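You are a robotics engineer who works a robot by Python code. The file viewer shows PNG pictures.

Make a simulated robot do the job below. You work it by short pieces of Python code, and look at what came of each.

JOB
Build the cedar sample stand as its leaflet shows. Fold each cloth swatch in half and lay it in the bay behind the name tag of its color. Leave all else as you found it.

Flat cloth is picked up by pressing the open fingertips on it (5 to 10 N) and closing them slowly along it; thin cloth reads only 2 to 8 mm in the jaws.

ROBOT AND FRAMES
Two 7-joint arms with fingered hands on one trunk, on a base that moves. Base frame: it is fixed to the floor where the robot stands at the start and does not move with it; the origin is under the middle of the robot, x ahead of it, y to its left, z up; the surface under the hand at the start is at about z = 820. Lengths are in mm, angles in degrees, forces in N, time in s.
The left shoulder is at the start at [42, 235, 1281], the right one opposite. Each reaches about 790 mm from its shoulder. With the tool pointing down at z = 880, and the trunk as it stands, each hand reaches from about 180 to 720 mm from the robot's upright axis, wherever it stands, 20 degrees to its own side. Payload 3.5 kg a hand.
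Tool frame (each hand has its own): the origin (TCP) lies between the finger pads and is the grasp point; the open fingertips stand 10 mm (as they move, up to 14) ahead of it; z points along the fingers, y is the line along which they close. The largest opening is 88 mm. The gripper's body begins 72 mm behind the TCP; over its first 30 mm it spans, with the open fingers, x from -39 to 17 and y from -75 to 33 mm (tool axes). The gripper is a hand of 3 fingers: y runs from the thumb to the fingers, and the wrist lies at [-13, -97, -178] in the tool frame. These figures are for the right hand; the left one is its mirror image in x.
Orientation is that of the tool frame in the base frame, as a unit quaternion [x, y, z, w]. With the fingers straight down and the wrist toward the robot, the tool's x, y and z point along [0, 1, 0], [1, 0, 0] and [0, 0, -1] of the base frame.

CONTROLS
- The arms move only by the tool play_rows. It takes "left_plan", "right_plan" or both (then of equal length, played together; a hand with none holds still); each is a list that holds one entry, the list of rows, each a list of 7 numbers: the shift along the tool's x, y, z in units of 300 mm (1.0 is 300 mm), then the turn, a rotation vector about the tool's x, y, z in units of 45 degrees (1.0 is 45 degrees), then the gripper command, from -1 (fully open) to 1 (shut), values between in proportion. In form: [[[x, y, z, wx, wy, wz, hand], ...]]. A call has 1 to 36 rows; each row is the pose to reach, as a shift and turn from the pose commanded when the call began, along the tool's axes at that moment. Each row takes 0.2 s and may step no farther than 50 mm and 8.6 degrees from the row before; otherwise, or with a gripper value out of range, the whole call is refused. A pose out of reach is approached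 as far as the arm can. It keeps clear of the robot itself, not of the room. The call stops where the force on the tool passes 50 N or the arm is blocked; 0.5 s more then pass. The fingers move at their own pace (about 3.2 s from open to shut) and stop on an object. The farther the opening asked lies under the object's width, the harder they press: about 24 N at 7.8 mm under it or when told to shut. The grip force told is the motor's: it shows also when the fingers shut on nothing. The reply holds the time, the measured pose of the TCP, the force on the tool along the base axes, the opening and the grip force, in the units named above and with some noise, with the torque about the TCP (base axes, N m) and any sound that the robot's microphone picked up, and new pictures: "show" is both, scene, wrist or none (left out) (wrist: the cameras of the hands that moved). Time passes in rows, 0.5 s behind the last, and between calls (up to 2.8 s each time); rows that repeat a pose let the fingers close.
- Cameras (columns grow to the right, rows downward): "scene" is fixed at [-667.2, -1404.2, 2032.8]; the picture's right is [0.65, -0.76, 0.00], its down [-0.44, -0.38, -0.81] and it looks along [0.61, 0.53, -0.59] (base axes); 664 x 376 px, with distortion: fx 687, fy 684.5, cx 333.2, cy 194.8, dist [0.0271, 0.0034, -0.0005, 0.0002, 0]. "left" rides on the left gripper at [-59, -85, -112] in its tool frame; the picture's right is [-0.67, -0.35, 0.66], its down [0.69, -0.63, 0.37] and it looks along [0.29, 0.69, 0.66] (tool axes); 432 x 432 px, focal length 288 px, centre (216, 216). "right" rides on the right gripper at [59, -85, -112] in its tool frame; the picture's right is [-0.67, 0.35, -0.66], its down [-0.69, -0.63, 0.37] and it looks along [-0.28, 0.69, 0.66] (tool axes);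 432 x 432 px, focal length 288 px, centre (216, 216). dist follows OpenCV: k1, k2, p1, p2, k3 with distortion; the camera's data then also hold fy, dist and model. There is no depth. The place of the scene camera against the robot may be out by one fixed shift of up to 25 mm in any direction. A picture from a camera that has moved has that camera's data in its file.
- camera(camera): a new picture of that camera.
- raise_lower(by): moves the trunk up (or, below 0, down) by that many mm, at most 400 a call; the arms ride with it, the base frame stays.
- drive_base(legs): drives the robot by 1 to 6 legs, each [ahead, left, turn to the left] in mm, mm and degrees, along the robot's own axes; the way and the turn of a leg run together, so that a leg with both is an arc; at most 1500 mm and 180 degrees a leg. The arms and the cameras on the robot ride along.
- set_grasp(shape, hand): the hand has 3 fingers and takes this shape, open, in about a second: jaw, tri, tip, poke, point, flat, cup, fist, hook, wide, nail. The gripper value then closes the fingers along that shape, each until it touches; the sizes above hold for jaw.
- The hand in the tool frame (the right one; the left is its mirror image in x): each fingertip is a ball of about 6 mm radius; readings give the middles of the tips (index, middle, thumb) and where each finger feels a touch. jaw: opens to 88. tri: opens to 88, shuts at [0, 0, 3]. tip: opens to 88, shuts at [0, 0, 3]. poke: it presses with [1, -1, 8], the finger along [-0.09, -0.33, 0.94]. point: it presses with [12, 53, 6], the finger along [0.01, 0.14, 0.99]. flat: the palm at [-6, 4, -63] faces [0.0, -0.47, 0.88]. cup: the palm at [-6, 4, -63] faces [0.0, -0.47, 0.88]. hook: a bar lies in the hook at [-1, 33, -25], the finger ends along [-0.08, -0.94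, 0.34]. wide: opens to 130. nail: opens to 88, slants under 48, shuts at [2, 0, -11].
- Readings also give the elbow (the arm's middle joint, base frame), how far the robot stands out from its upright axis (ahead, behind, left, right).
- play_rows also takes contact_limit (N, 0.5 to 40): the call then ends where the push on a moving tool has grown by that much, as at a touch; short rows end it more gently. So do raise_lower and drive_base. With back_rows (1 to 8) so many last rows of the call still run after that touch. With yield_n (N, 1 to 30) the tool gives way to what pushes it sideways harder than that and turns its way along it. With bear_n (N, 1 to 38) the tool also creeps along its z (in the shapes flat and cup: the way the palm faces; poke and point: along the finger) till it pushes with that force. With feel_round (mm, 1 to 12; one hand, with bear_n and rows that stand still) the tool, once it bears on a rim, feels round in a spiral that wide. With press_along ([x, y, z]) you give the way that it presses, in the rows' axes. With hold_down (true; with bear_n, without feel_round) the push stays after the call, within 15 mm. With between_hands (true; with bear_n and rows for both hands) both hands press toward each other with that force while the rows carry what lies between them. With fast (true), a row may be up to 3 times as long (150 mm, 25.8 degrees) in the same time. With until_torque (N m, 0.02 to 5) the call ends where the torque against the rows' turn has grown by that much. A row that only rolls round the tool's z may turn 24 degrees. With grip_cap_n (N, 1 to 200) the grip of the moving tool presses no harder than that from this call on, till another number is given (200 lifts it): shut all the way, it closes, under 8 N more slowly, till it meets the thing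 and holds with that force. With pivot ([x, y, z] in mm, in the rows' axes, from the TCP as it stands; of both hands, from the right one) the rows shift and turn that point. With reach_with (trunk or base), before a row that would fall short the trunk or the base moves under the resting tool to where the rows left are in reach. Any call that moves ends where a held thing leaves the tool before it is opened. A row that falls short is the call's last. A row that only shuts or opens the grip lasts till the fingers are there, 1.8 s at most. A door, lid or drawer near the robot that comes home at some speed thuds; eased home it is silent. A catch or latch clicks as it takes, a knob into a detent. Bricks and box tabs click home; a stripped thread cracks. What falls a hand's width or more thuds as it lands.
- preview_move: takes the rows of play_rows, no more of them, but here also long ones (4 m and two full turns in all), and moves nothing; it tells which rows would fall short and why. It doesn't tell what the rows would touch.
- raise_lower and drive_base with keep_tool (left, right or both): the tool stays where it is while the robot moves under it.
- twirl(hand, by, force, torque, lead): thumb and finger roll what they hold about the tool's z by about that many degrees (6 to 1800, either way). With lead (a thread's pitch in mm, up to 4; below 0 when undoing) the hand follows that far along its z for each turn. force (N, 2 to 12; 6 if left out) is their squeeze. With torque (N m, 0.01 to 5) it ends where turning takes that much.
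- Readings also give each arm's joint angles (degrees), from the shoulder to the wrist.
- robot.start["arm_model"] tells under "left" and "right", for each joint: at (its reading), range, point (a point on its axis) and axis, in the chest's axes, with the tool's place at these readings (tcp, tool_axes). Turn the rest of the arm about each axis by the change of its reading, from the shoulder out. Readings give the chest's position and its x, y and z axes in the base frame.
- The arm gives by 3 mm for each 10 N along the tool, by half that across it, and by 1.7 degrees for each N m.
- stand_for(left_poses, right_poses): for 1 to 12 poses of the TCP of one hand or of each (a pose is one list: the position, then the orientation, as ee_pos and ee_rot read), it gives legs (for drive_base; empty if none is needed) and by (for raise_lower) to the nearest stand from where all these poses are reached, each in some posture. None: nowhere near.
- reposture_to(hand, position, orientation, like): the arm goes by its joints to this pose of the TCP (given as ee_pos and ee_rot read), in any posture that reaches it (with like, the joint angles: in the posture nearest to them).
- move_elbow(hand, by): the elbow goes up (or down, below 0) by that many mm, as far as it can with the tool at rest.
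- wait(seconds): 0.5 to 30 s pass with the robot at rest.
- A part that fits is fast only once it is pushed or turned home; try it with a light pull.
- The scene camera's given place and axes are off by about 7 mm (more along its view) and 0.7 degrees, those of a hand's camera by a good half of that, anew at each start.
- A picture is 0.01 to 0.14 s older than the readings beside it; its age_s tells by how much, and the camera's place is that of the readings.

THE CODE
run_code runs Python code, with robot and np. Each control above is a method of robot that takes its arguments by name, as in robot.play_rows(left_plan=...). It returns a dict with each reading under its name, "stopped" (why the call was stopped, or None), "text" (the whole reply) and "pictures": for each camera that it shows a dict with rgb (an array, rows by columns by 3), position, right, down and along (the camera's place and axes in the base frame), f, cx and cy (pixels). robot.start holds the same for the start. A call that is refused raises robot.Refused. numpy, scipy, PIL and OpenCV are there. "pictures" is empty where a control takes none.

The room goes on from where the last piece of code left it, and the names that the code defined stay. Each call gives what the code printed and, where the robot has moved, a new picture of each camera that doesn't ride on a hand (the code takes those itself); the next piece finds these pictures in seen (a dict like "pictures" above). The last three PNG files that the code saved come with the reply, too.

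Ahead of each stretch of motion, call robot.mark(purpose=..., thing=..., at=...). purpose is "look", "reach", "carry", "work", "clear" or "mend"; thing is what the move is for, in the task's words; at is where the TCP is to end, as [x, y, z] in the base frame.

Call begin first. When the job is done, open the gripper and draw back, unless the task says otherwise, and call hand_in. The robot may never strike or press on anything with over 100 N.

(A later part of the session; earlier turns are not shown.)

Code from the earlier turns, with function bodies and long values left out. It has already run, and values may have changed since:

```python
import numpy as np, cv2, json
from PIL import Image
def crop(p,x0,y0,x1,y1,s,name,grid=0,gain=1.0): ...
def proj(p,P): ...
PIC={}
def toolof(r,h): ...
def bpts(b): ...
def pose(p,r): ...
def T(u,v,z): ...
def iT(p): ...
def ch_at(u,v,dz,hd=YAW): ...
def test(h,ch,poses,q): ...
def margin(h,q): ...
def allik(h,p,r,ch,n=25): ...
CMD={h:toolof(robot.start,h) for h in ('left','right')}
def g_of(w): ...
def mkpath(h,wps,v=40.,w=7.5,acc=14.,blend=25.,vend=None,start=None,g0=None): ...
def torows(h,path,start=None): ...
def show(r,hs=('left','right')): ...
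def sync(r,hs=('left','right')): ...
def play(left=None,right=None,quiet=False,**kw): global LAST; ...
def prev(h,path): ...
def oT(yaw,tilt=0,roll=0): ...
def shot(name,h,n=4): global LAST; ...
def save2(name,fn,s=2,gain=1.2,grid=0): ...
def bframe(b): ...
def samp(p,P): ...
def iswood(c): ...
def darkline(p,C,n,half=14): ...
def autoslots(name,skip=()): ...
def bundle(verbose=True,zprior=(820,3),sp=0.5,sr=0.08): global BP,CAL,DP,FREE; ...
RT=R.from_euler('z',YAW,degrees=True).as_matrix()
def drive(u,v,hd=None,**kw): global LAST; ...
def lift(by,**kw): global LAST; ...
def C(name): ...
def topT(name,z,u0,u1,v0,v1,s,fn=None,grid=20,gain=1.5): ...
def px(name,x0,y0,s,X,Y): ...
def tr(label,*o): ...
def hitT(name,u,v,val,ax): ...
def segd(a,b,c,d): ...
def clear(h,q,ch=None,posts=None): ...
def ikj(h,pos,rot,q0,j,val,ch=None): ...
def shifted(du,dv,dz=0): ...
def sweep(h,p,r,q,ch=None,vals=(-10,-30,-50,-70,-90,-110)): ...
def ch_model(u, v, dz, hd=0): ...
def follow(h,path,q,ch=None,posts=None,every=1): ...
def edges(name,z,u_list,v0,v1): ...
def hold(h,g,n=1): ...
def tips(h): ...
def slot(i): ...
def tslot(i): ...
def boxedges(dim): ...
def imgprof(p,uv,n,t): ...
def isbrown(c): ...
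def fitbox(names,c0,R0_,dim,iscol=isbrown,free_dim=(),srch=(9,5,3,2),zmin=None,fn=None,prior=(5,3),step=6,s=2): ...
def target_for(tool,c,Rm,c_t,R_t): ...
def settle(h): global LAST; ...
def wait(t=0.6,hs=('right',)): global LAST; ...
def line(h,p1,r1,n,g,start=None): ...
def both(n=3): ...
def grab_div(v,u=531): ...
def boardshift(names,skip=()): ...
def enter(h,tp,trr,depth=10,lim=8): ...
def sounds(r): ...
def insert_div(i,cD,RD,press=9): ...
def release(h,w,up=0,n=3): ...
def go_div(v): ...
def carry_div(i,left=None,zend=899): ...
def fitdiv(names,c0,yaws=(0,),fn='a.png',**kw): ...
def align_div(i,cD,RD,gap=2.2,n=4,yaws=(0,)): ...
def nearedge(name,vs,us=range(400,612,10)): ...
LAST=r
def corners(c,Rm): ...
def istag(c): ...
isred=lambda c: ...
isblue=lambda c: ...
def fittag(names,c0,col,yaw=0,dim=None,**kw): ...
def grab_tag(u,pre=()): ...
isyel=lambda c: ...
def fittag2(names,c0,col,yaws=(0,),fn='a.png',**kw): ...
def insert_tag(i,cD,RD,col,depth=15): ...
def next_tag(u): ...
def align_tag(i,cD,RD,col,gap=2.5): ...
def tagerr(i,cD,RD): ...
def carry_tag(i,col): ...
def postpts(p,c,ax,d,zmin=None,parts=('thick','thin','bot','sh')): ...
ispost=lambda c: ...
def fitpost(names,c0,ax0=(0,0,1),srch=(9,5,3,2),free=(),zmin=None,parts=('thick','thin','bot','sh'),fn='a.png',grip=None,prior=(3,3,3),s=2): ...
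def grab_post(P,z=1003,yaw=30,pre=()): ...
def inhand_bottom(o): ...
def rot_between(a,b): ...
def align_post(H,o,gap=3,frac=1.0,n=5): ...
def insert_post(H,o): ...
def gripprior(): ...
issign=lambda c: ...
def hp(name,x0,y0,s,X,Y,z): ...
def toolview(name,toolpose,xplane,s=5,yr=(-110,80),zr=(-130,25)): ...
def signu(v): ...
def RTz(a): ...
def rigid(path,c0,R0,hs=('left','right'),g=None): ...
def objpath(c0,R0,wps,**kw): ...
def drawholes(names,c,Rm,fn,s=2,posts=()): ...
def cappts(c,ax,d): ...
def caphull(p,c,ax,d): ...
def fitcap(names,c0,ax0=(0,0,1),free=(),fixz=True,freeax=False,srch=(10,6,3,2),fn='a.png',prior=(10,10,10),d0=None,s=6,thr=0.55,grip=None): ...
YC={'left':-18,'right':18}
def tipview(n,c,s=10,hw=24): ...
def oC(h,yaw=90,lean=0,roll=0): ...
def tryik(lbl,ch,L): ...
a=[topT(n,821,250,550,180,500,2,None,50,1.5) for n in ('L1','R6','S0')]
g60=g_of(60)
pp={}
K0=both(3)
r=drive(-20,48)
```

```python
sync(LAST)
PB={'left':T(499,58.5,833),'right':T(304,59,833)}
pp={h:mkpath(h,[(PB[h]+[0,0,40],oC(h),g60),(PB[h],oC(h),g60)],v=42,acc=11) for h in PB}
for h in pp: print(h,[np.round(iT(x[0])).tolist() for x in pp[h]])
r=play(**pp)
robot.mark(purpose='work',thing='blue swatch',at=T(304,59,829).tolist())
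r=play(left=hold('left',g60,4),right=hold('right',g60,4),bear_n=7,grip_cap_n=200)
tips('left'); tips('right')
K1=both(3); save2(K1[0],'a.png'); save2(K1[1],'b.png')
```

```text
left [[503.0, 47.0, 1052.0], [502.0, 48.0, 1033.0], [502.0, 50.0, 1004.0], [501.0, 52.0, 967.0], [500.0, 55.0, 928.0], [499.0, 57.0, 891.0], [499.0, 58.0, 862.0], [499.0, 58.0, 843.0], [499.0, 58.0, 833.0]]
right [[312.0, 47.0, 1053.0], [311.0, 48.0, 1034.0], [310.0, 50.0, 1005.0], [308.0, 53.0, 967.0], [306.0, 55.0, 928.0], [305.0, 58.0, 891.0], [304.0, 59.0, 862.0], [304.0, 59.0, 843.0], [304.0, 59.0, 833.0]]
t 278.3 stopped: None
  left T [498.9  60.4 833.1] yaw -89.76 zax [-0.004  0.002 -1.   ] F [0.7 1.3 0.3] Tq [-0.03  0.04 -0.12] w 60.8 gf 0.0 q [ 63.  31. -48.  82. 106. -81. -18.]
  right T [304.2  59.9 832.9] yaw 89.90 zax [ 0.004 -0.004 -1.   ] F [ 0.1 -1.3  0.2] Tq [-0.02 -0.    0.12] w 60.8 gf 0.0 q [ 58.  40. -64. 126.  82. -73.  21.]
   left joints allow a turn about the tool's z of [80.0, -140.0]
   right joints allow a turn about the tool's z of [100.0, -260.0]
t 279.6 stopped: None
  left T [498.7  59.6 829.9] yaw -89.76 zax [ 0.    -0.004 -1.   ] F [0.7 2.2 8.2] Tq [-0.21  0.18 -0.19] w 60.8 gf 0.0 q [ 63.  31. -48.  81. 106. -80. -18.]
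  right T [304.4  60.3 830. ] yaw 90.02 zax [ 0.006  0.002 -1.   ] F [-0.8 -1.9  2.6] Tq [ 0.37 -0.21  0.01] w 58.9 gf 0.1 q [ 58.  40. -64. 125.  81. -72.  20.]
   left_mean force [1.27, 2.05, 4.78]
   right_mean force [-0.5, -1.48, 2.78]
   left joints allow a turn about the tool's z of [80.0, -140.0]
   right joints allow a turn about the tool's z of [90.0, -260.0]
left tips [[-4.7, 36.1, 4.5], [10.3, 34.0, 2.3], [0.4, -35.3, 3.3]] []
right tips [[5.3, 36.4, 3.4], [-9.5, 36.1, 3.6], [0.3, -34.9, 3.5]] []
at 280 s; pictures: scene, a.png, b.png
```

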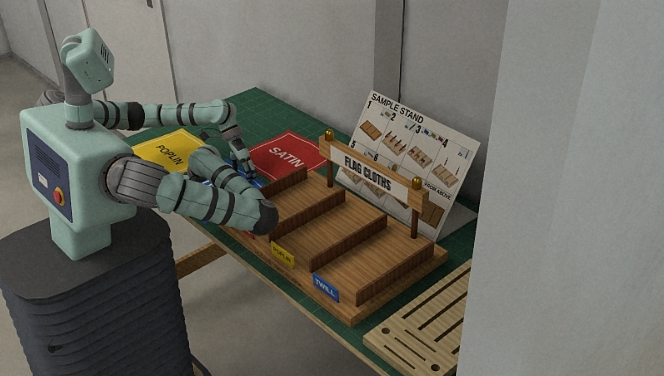

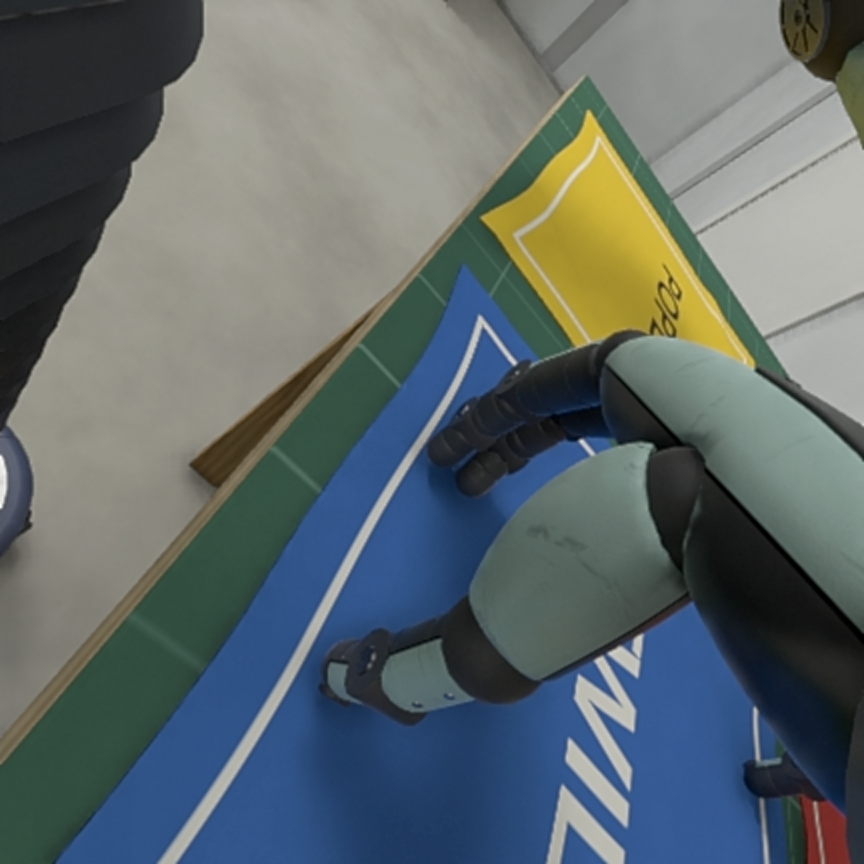

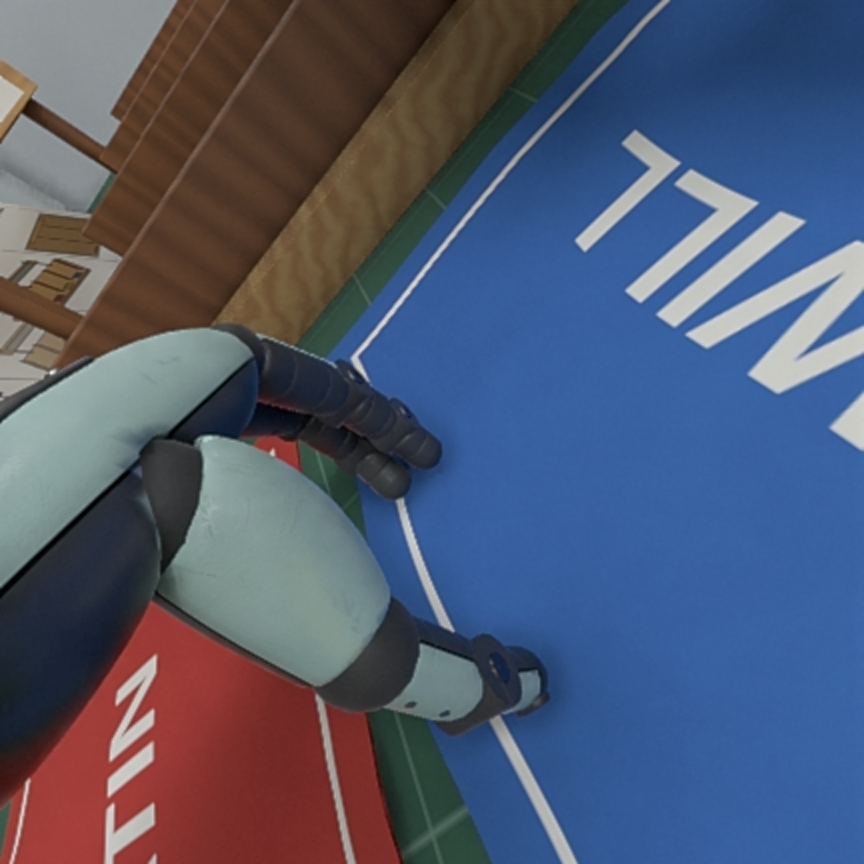

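```python
def closerows(h,g0,n0=3,n=10,n1=2): return [(CMD[h][0],CMD[h][1],g) for g in [g0]*n0+list(np.linspace(g0,1,n+1)[1:])+[1]*n1]
r=play(left=closerows('left',g60),right=closerows('right',g60),bear_n=7)
tips('left'); tips('right')
K2=both(3); save2(K2[0],'a.png'); save2(K2[1],'b.png')
```

```text
t 287.5 stopped: None
  left T [497.5  59.2 829.5] yaw -89.76 zax [-0.004 -0.004 -1.   ] F [-3.   1.1  7.2] Tq [-0.22 -0.11 -0.06] w 4.6 gf 23.8 q [ 63.  31. -48.  81. 106. -80. -18.]
  right T [304.   59.7 828.3] yaw 90.01 zax [ 0.006 -0.004 -1.   ] F [ 1.9 -3.8  8.2] Tq [ 0.17 -0.   -0.09] w 4.9 gf 23.4 q [ 58.  40. -64. 125.  81. -72.  20.]
   left_mean force [0.18, 1.21, 7.02]
   right_mean force [-0.76, -0.61, 6.95]
   left joints allow a turn about the tool's z of [80.0, -140.0]
   right joints allow a turn about the tool's z of [100.0, -260.0]
left tips [[-5.0, 9.2, 2.9], [9.5, 5.3, 2.1], [-0.7, -4.4, 0.9]] []
right tips [[10.5, 3.0, 0.9], [-8.7, 7.5, 1.7], [0.8, -2.0, -0.9]] []
at 288 s; pictures: scene, a.png, b.png
```

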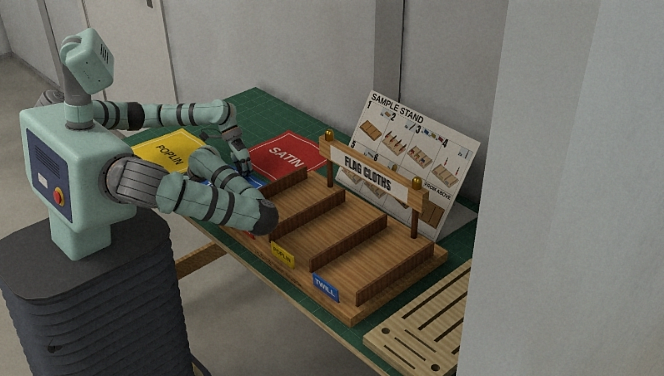

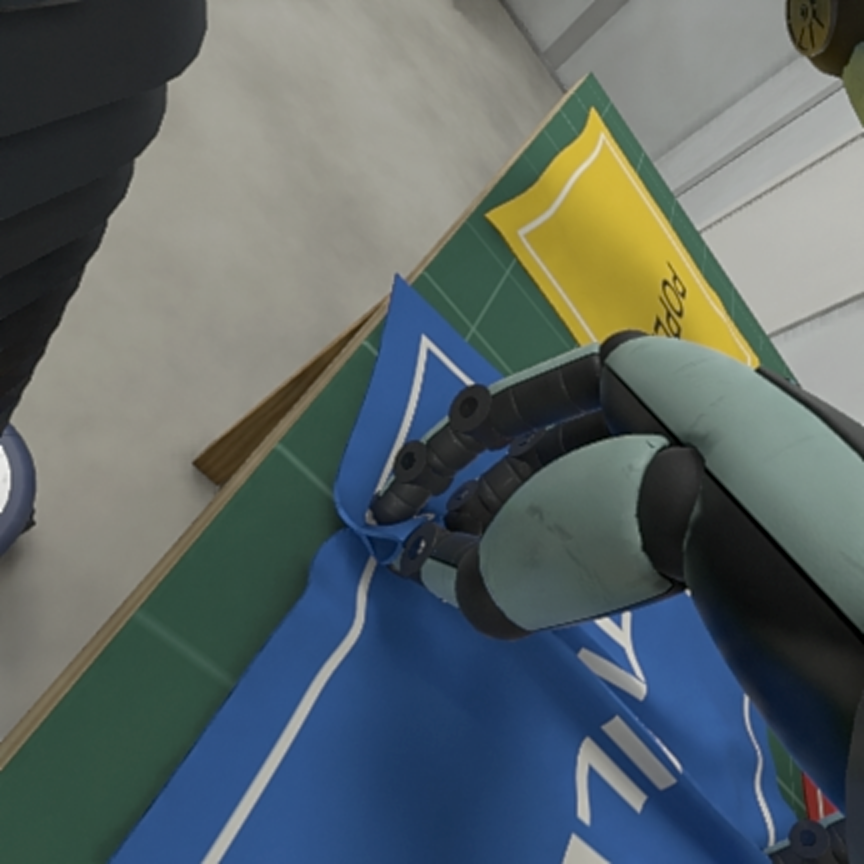

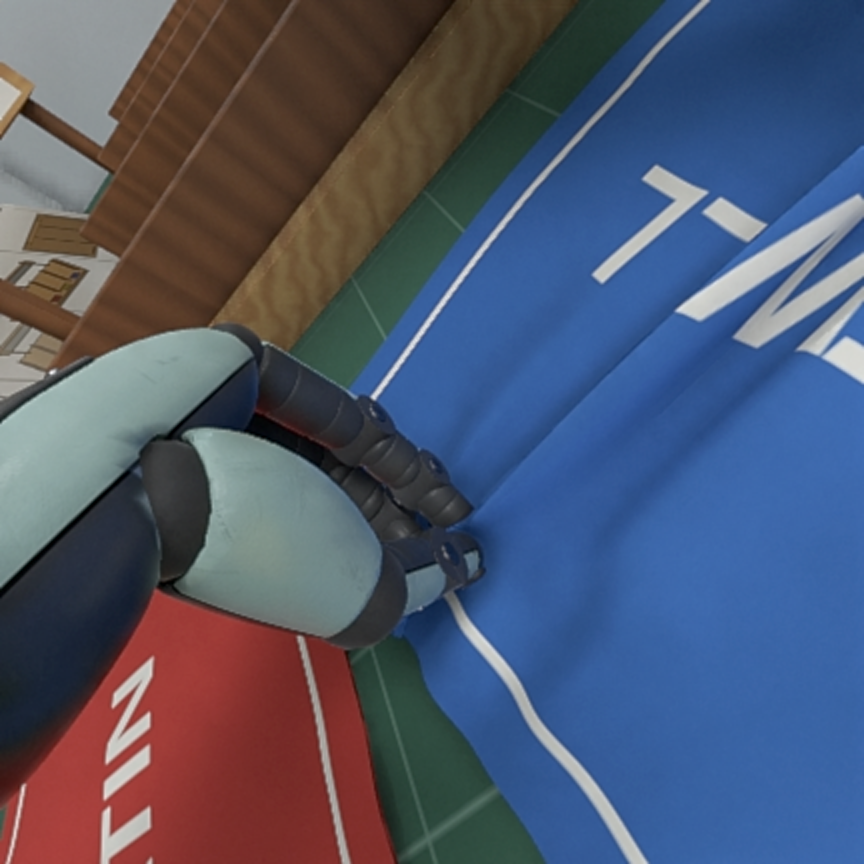

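```python
a=[topT(n,821,250,550,-100,220,2.5,None,50,1.6) for n in K2]
Image.fromarray(np.hstack(a)).save('a.png')
crop(PIC[K2[0]],140,210,260,330,7,'t.png',0,1.8); a=np.array(Image.open('t.png'))
crop(PIC[K2[1]],170,220,290,340,7,'t.png',0,1.8); b=np.array(Image.open('t.png'))
Image.fromarray(np.hstack([a,b])).save('b.png')
```

```text
at 288 s; pictures: a.png, t.png, b.png
```

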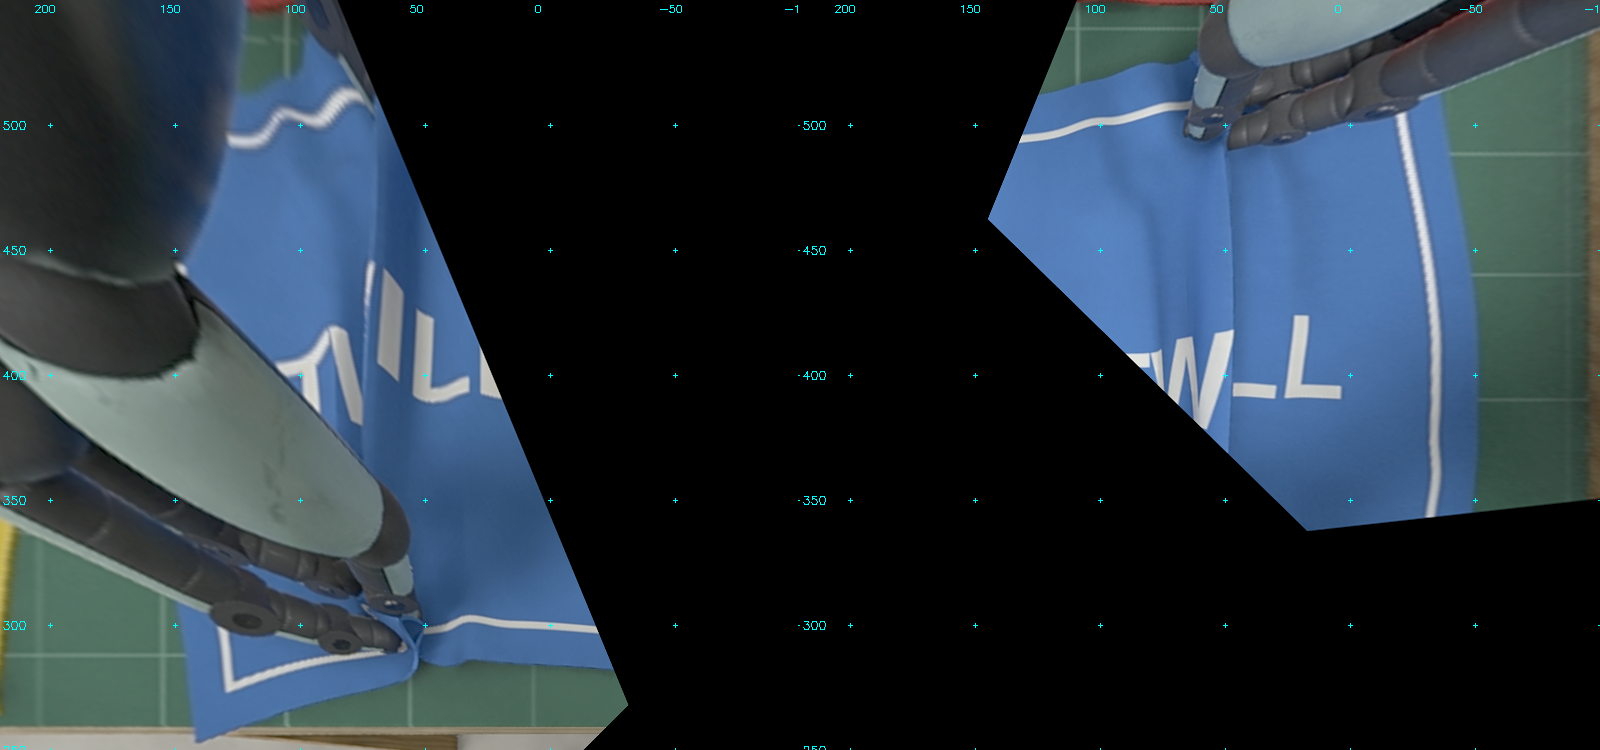

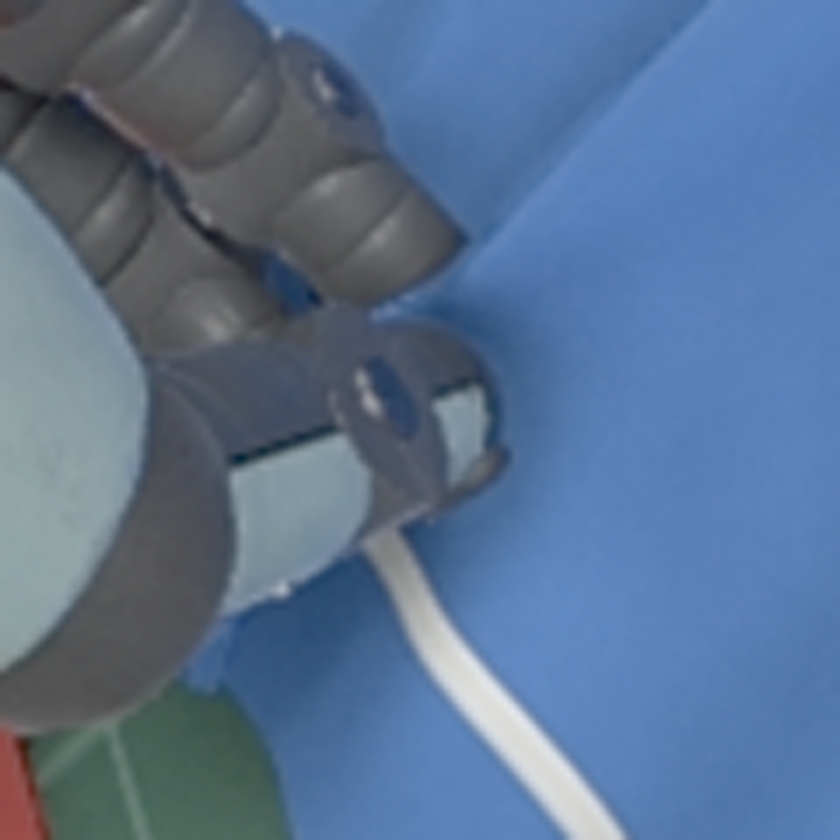

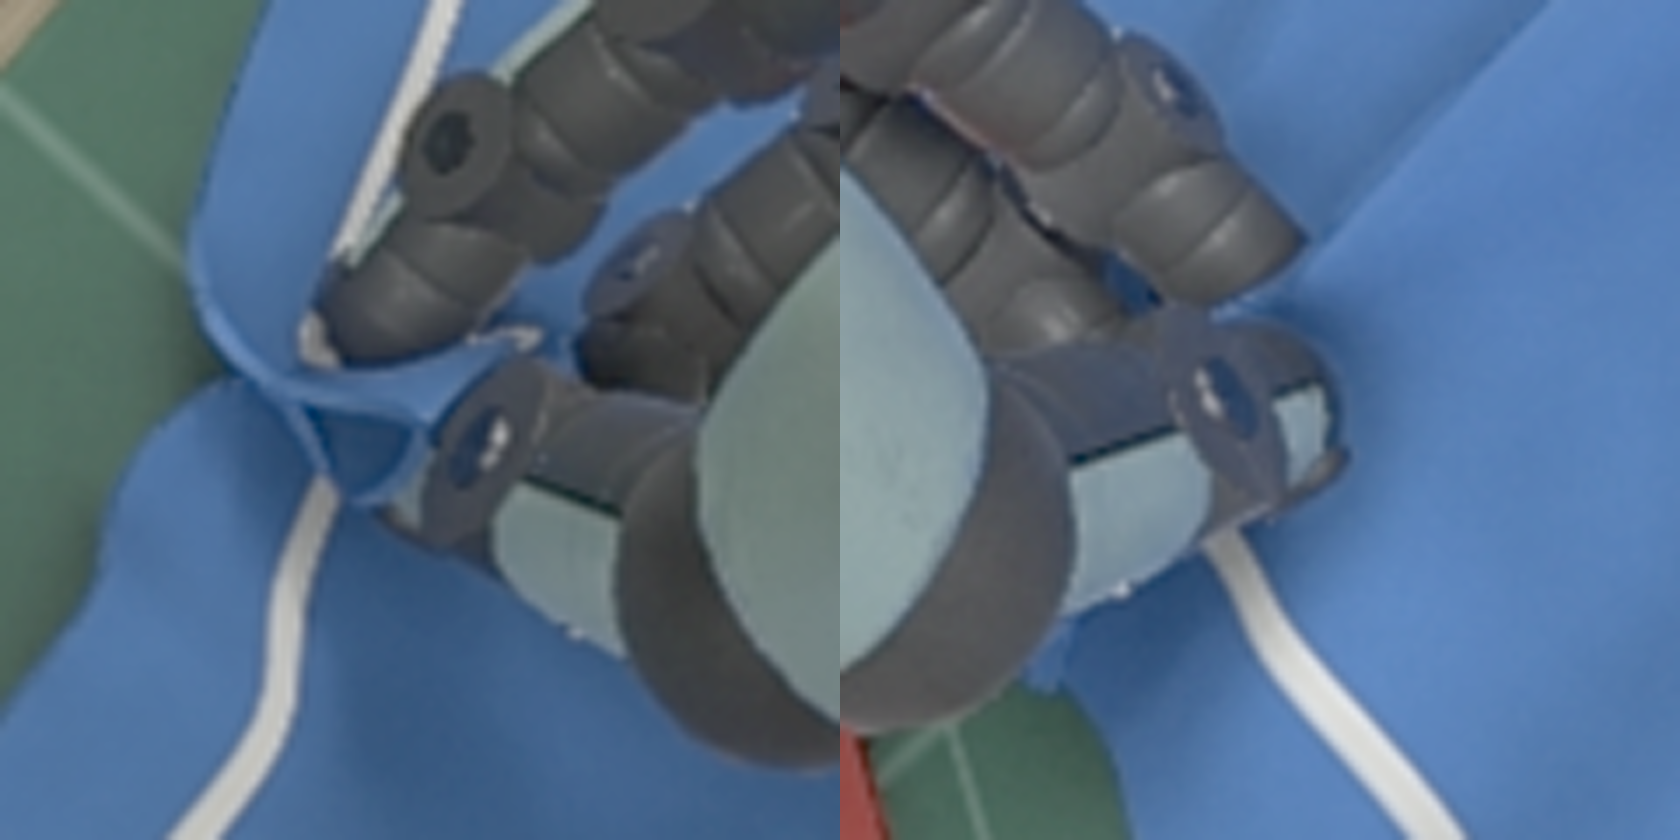

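```python
sync(LAST)
pp={'left':mkpath('left',[(T(499,59,860),oC('left'),1),(T(503,59,1015),oC('left'),1)],v=22,acc=5),
    'right':mkpath('right',[(T(304,59,860),oC('right'),1),(T(305,59,1015),oC('right'),1)],v=22,acc=5)}
robot.mark(purpose='work',thing='blue swatch',at=pp['right'][-1][0].tolist())
r=play(**pp)
tips('left'); tips('right')
K3=both(3); save2(K3[0],'a.png'); save2(K3[1],'b.png'); shot('S10','scene',8); crop(PIC['S10'],130,80,310,240,5,'c.png',0,1.4)
```

```text
t 290.5 stopped: None
  left T [ 503.6   59.5 1011.3] yaw -90.21 zax [ 0.008  0.002 -1.   ] F [-0.5  0.9 -1.3] Tq [-0.15 -0.12 -0.22] w 1.9 gf 23.4 q [ 82.  38. -46.  86. 125. -94.  -2.]
  right T [ 306.1   58.6 1012.4] yaw 90.01 zax [-0.006  0.004 -1.   ] F [ 1.4 -1.5 -1. ] Tq [0.   0.16 0.15] w 0.3 gf 24.1 q [ 84.  47. -53. 130. 112. -80.  33.]
   left joints allow a turn about the tool's z of [50.0, -160.0]
   right joints allow a turn about the tool's z of [150.0, -70.0]
left tips [[-6.2, 7.5, 3.2], [10.2, 2.5, 0.5], [-1.8, -3.9, 0.7]] []
right tips [[4.5, 4.8, 2.3], [-10.7, 7.4, 2.8], [-3.0, -0.6, 0.5]] []
at 291 s; pictures: scene, a.png, b.png, c.png
```

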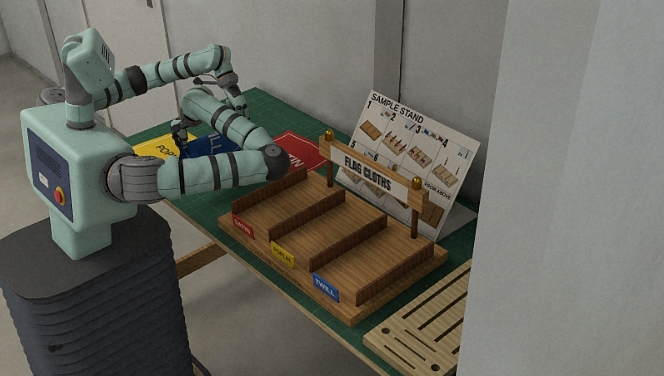

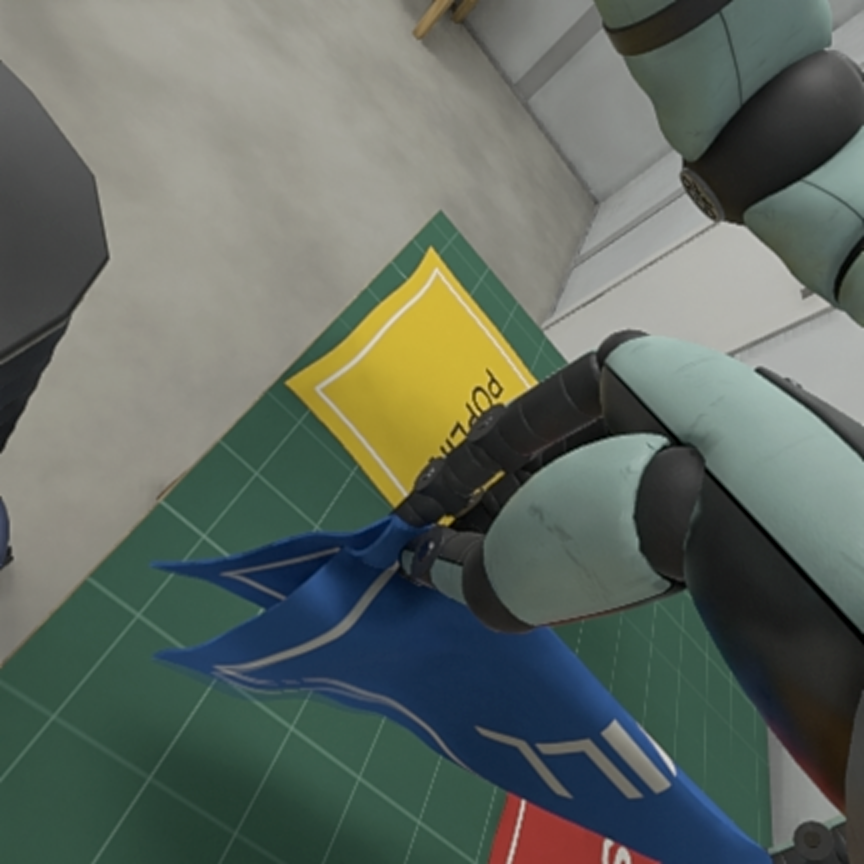

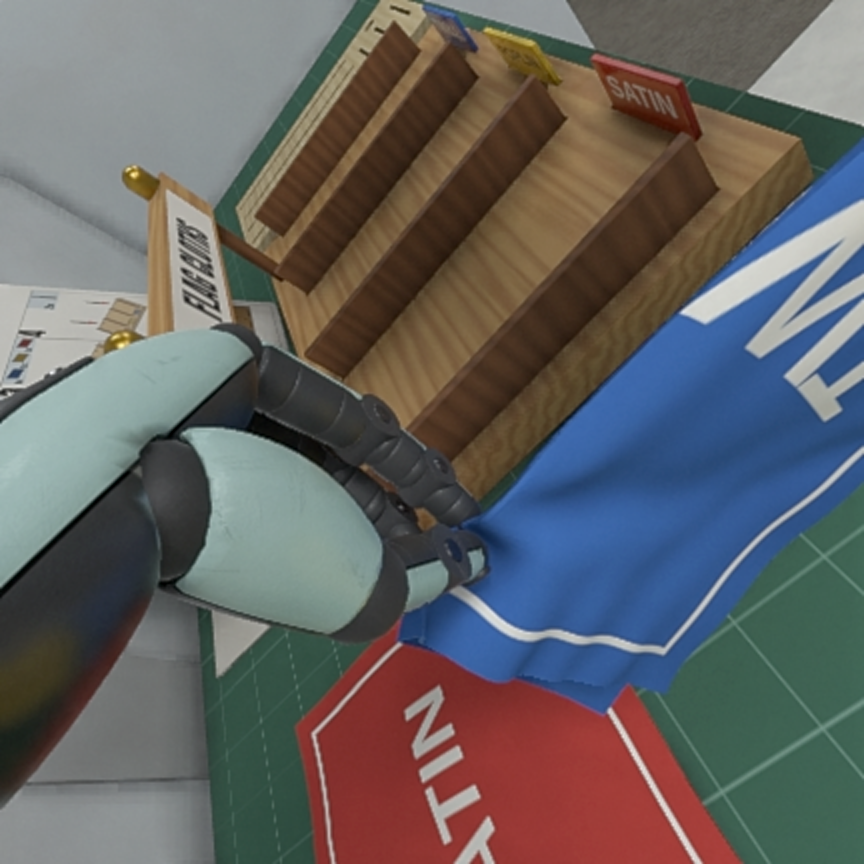

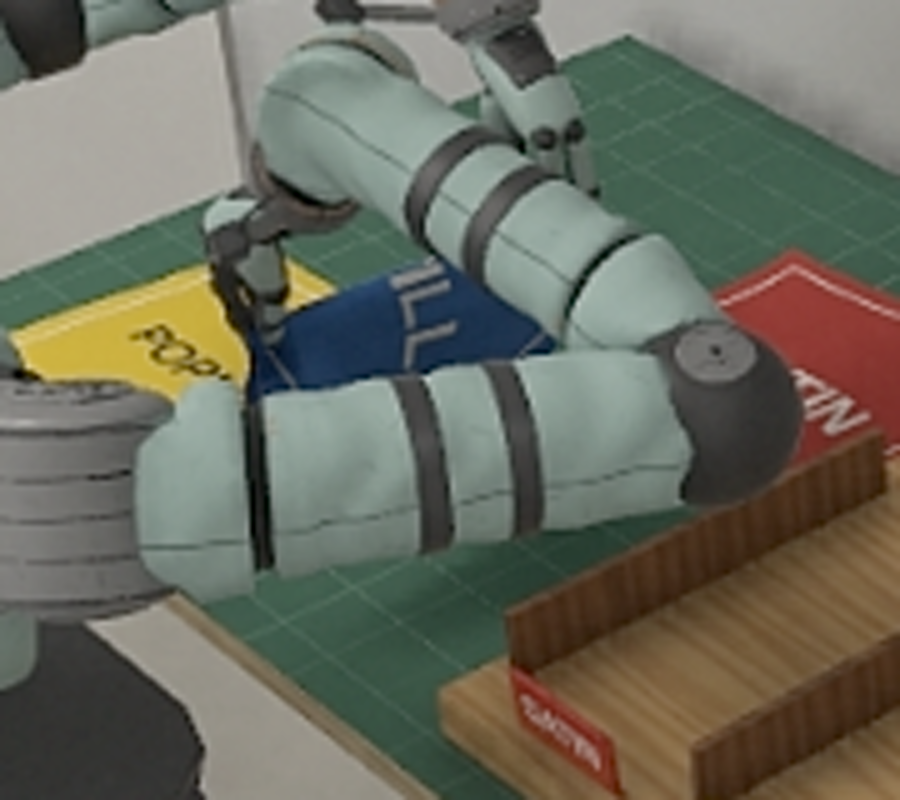

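```python
def sideT(name,v,u0,u1,z0,z1,s,grid=25,gain=1.7):
    p=C(name); us=np.arange(u0,u1,1/s); zs=np.arange(z1,z0,-1/s); U,Z=np.meshgrid(us,zs)
    P=np.stack([U,np.full_like(U,v),Z],-1)@RT.T
    uv=proj(p,P).astype(np.float32); a=cv2.remap(p['rgb'],uv[...,0],uv[...,1],cv2.INTER_CUBIC); a[((P-p['position'])@p['along'])<=0]=0
    a=np.ascontiguousarray(np.clip(255*(a/255.)**(1/gain),0,255).astype(np.uint8))
    for z in range(int(np.ceil(z0/grid))*grid,int(z1),grid):
        r_=int(round((z1-z)*s)); cv2.putText(a,str(z),(2,r_+4),0,0.4,(0,255,255),1)
        for u in range(int(np.ceil(u0/grid))*grid,int(u1),grid):
            cv2.drawMarker(a,(int(round((u-u0)*s)),r_),(0,255,255),cv2.MARKER_CROSS,5,1)
    for u in range(int(np.ceil(u0/grid))*grid,int(u1),grid): cv2.putText(a,str(u),(int((u-u0)*s)-12,12),0,0.35,(0,255,255),1)
    return a
Image.fromarray(np.hstack([sideT(K3[0],57,240,570,840,1050,2.8),sideT(K3[1],61,240,570,840,1050,2.8)])).save('a.png')
```

```text
at 291 s; pictures: a.png
```

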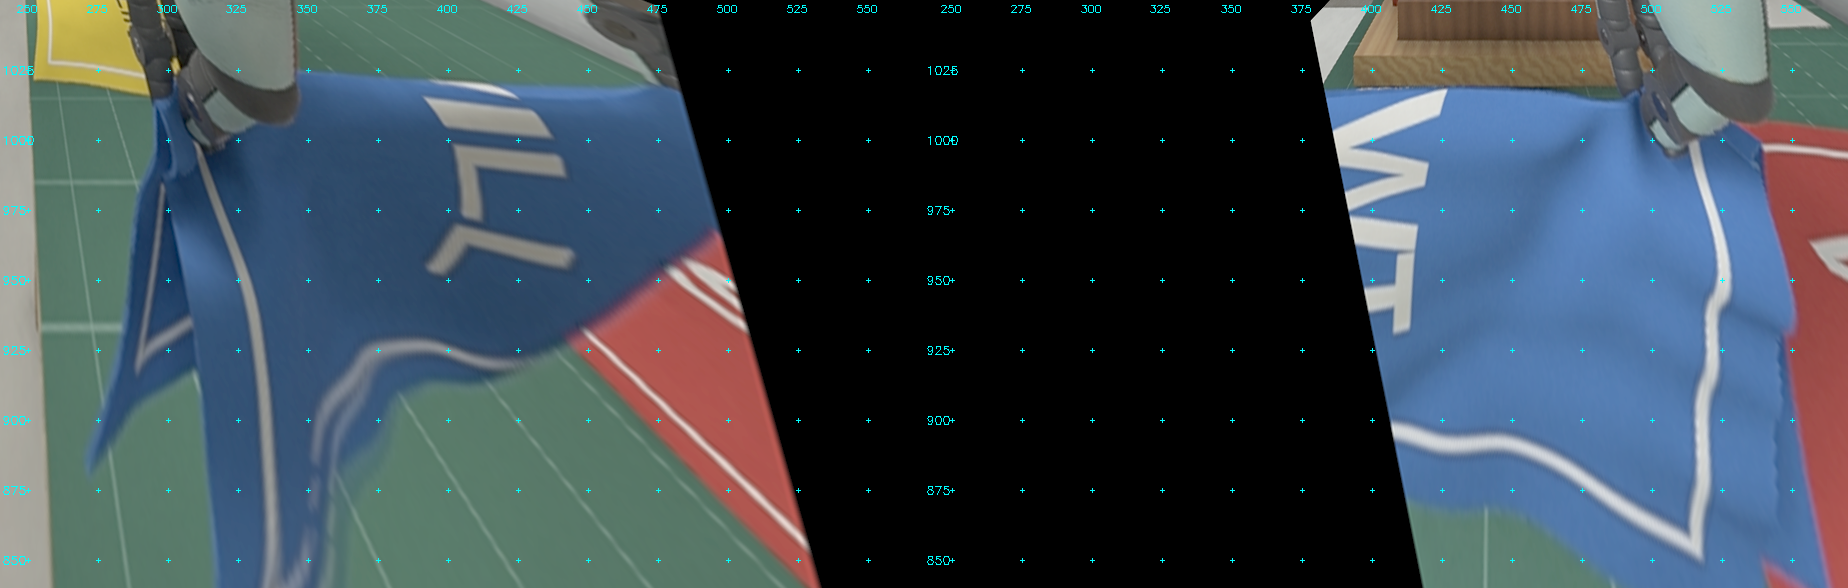

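```python
a=toolview(K3[0],PIC[K3[0]]['tool'],5,5,(-90,70),(-90,25)); b=toolview(K3[1],PIC[K3[1]]['tool'],-5,5,(-90,70),(-90,25))
Image.fromarray(np.hstack([a,b])).save('a.png')
```

```text
at 291 s; pictures: a.png
```

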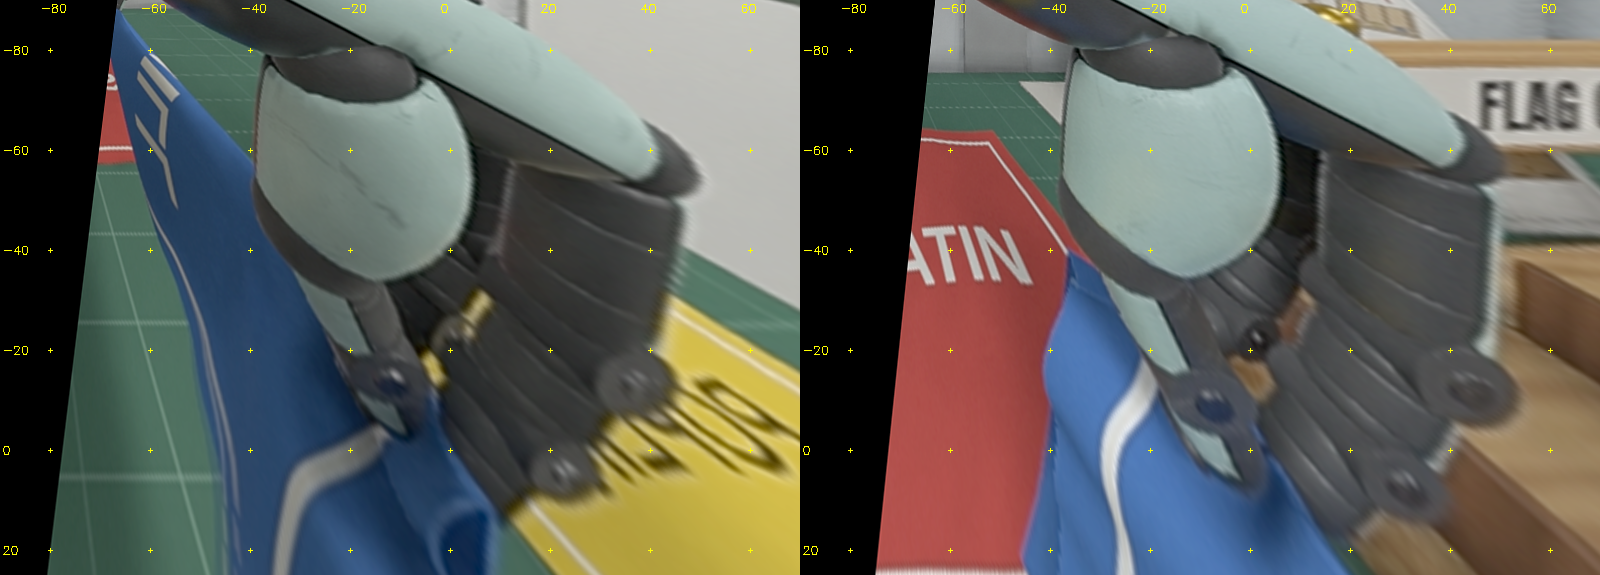

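```python
sync(LAST)
robot.mark(purpose='carry',thing='blue swatch',at=T(362,-578,876).tolist())
pp={h:mkpath(h,[(CMD[h][0]+T(0,-6,30),oC(h),1)],v=16,acc=8) for h in ('left','right')}
r=play(**pp,quiet=True)
r=drive(34,-470)
K4=both(3); save2(K4[0],'a.png'); save2(K4[1],'b.png')
```

```text
t 295.4 stopped: None
  left T [ 563.7 -450.8 1041.7] yaw -89.53 zax [-0.002 -0.    -1.   ] F [-0.3  1.9 -1. ] Tq [-0.31  0.11 -0.15] w 1.9 gf 24.3 q [ 87.  38. -46.  83. 128. -96.  -0.]
  right T [ 365.5 -453.  1042.7] yaw 90.70 zax [ 0.    -0.004 -1.   ] F [-0.8 -1.8  0. ] Tq [ 0.08 -0.03 -0.03] w 0.3 gf 23.6 q [ 89.  49. -51. 130. 118. -81.  34.]
robot T [  38.6 -463.9    0. ] -5.1 chest [  63.7 -464.  1128.3] [0.982, -0.0889, -0.1665]
at 297 s; pictures: scene, a.png, b.png
```

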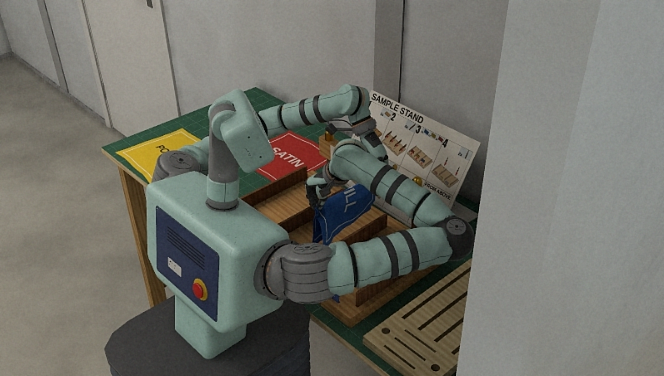

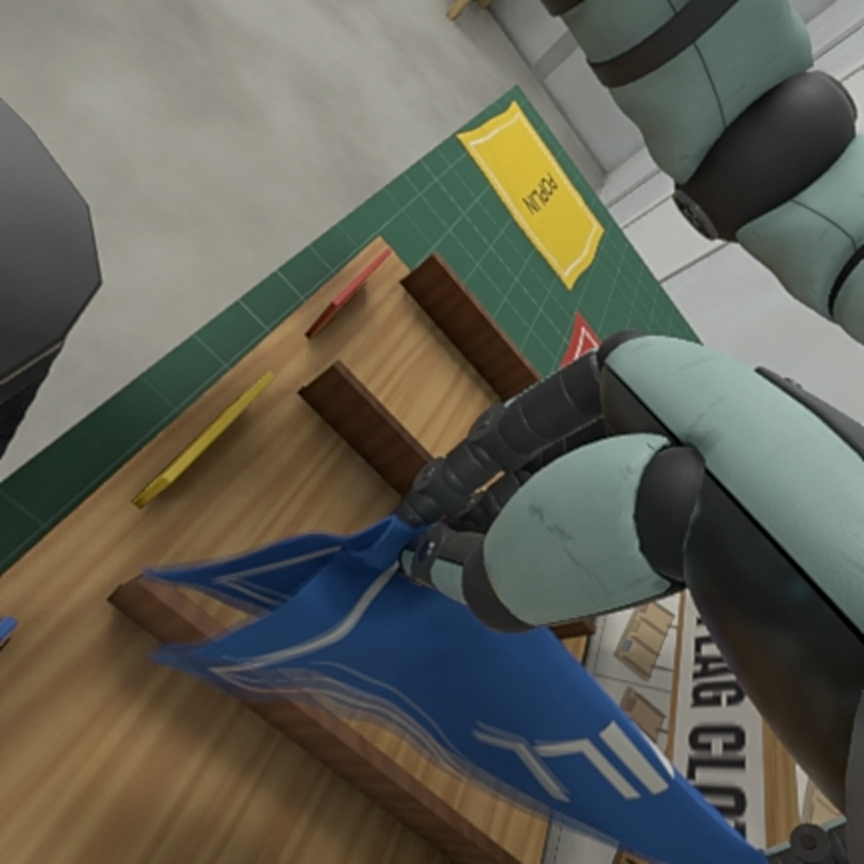

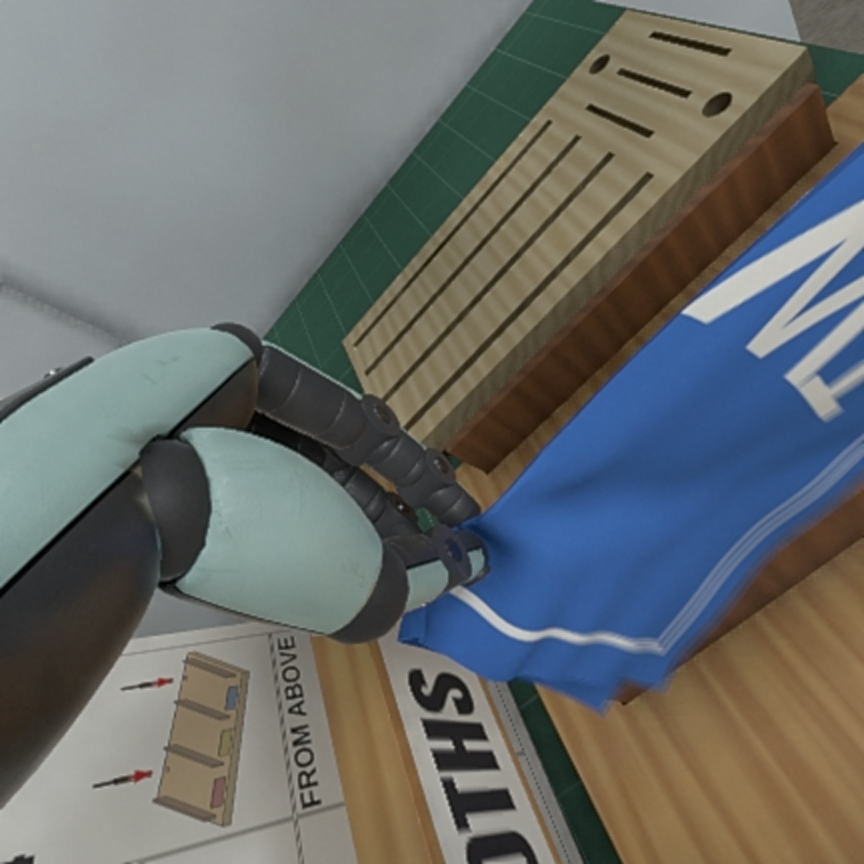

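```python
K5=both(1); shot('S11','scene',2)
crop(PIC['S11'],290,160,410,260,8,'a.png',10,1.8)
crop(PIC[K5[0]],50,240,250,380,5,'b.png',20,1.8)
crop(PIC[K5[1]],190,220,432,380,5,'c.png',20,1.5)
```

```text
at 297 s; pictures: a.png, b.png, c.png
```

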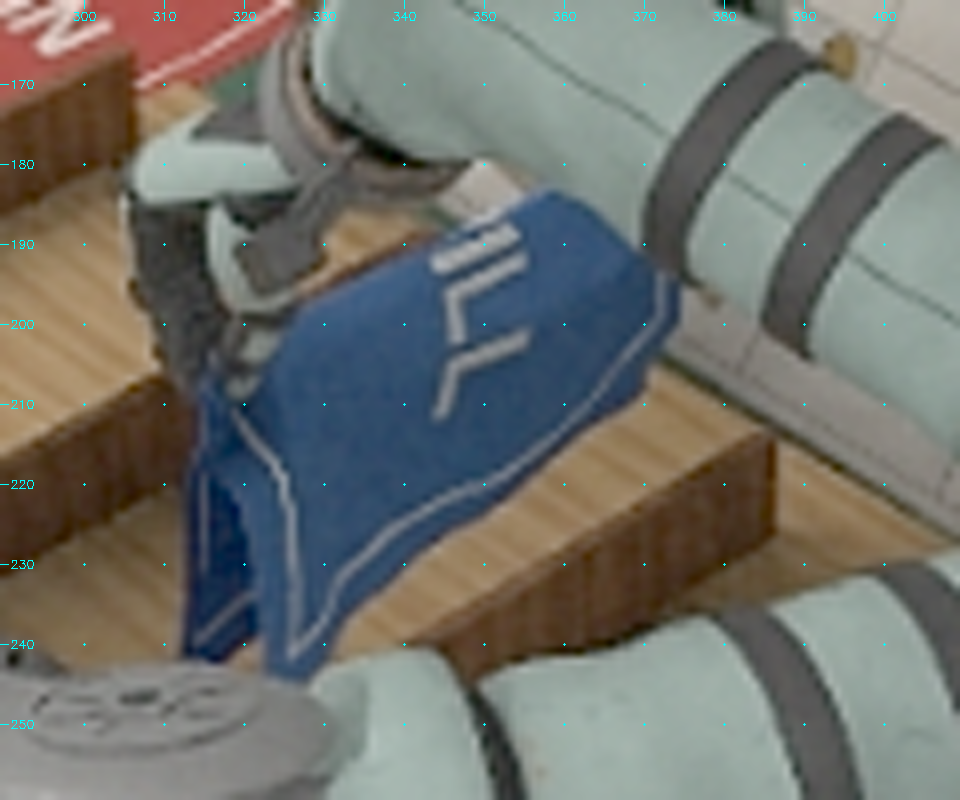

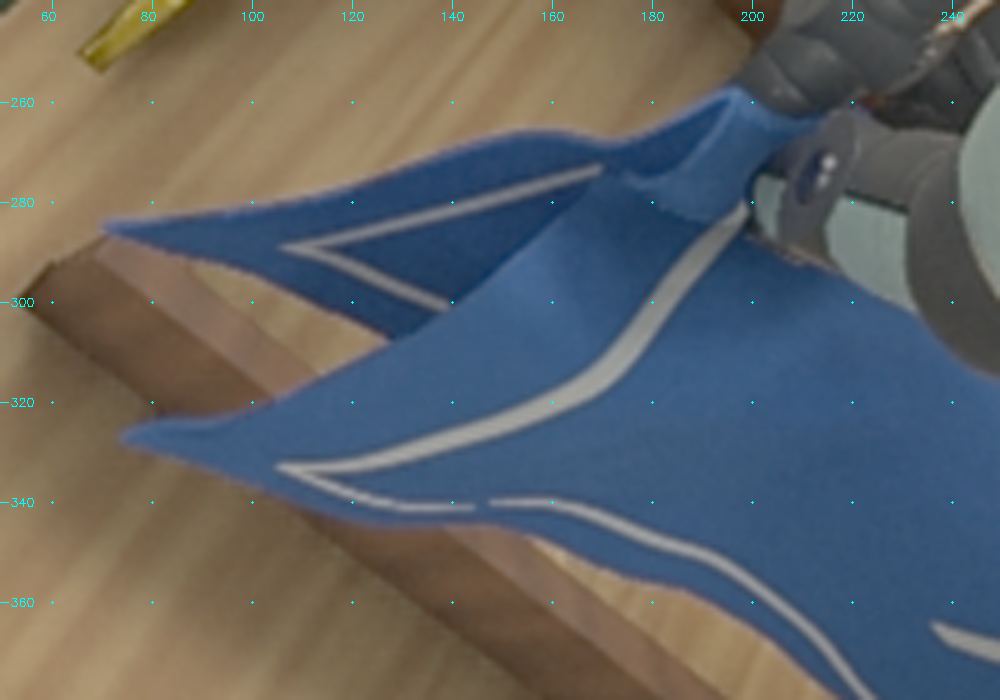

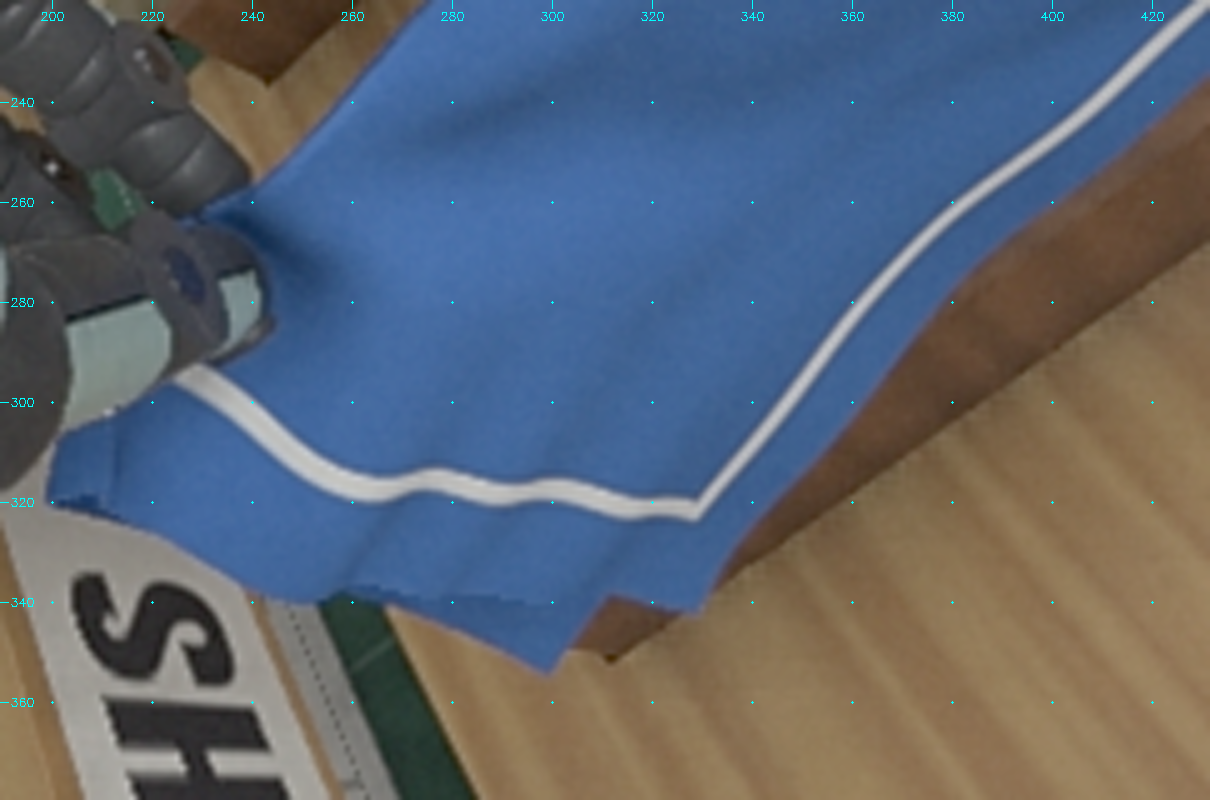

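```python
tr('right-half near border corner',(C('S11'),325.8,241.5),(C(K5[0]),105,333))
tr('left-half near border corner',(C('S11'),314,239.5),(C(K5[0]),106,289))
tr('L foot end',(C('S11'),344.5,211.5),(C(K5[0]),236,365))
print(iT(toolof(LAST,'right')[0]),iT(toolof(LAST,'left')[0]))
for v in (-440,-452,-465): print(v,hitT(K5[1],329,342,v,1),hitT(K5[1],299,354,v,1),hitT(K5[1],381,277,v,1),'|',hitT('S11',350,224,v,1),hitT('S11',370,209,v,1))
```

```text
right-half near border corner [ 364.5 -484.1  951.8] [[-0.0, 0.0], [0.0, 0.1]]
left-half near border corner [ 345.4 -462.4  956. ] [[0.2, 0.0], [0.0, -0.7]]
L foot end [ 455.1 -455.5  982.1] [[-0.2, 0.2], [0.7, 0.4]]
[ 365.5 -453.  1042.7] [ 563.7 -450.8 1041.7]
-440 [ 584.3 -440.   884.3] [ 605.5 -440.   905.5] [ 513.1 -440.   936.6] | [ 490.5 -440.   914.3] [ 565.4 -440.   925.6]
-452 [ 597.9 -452.   839. ] [ 622.7 -452.   863.8] [ 514.7 -452.   900.2] | [ 478.9 -452.   927.4] [ 552.9 -452.   938.5]
-465 [ 612.7 -465.   790. ] [ 641.4 -465.   818.7] [ 516.4 -465.   860.8] | [ 466.3 -465.   941.5] [ 539.3 -465.   952.5]
at 297 s; pictures: none, as the robot has not moved
```

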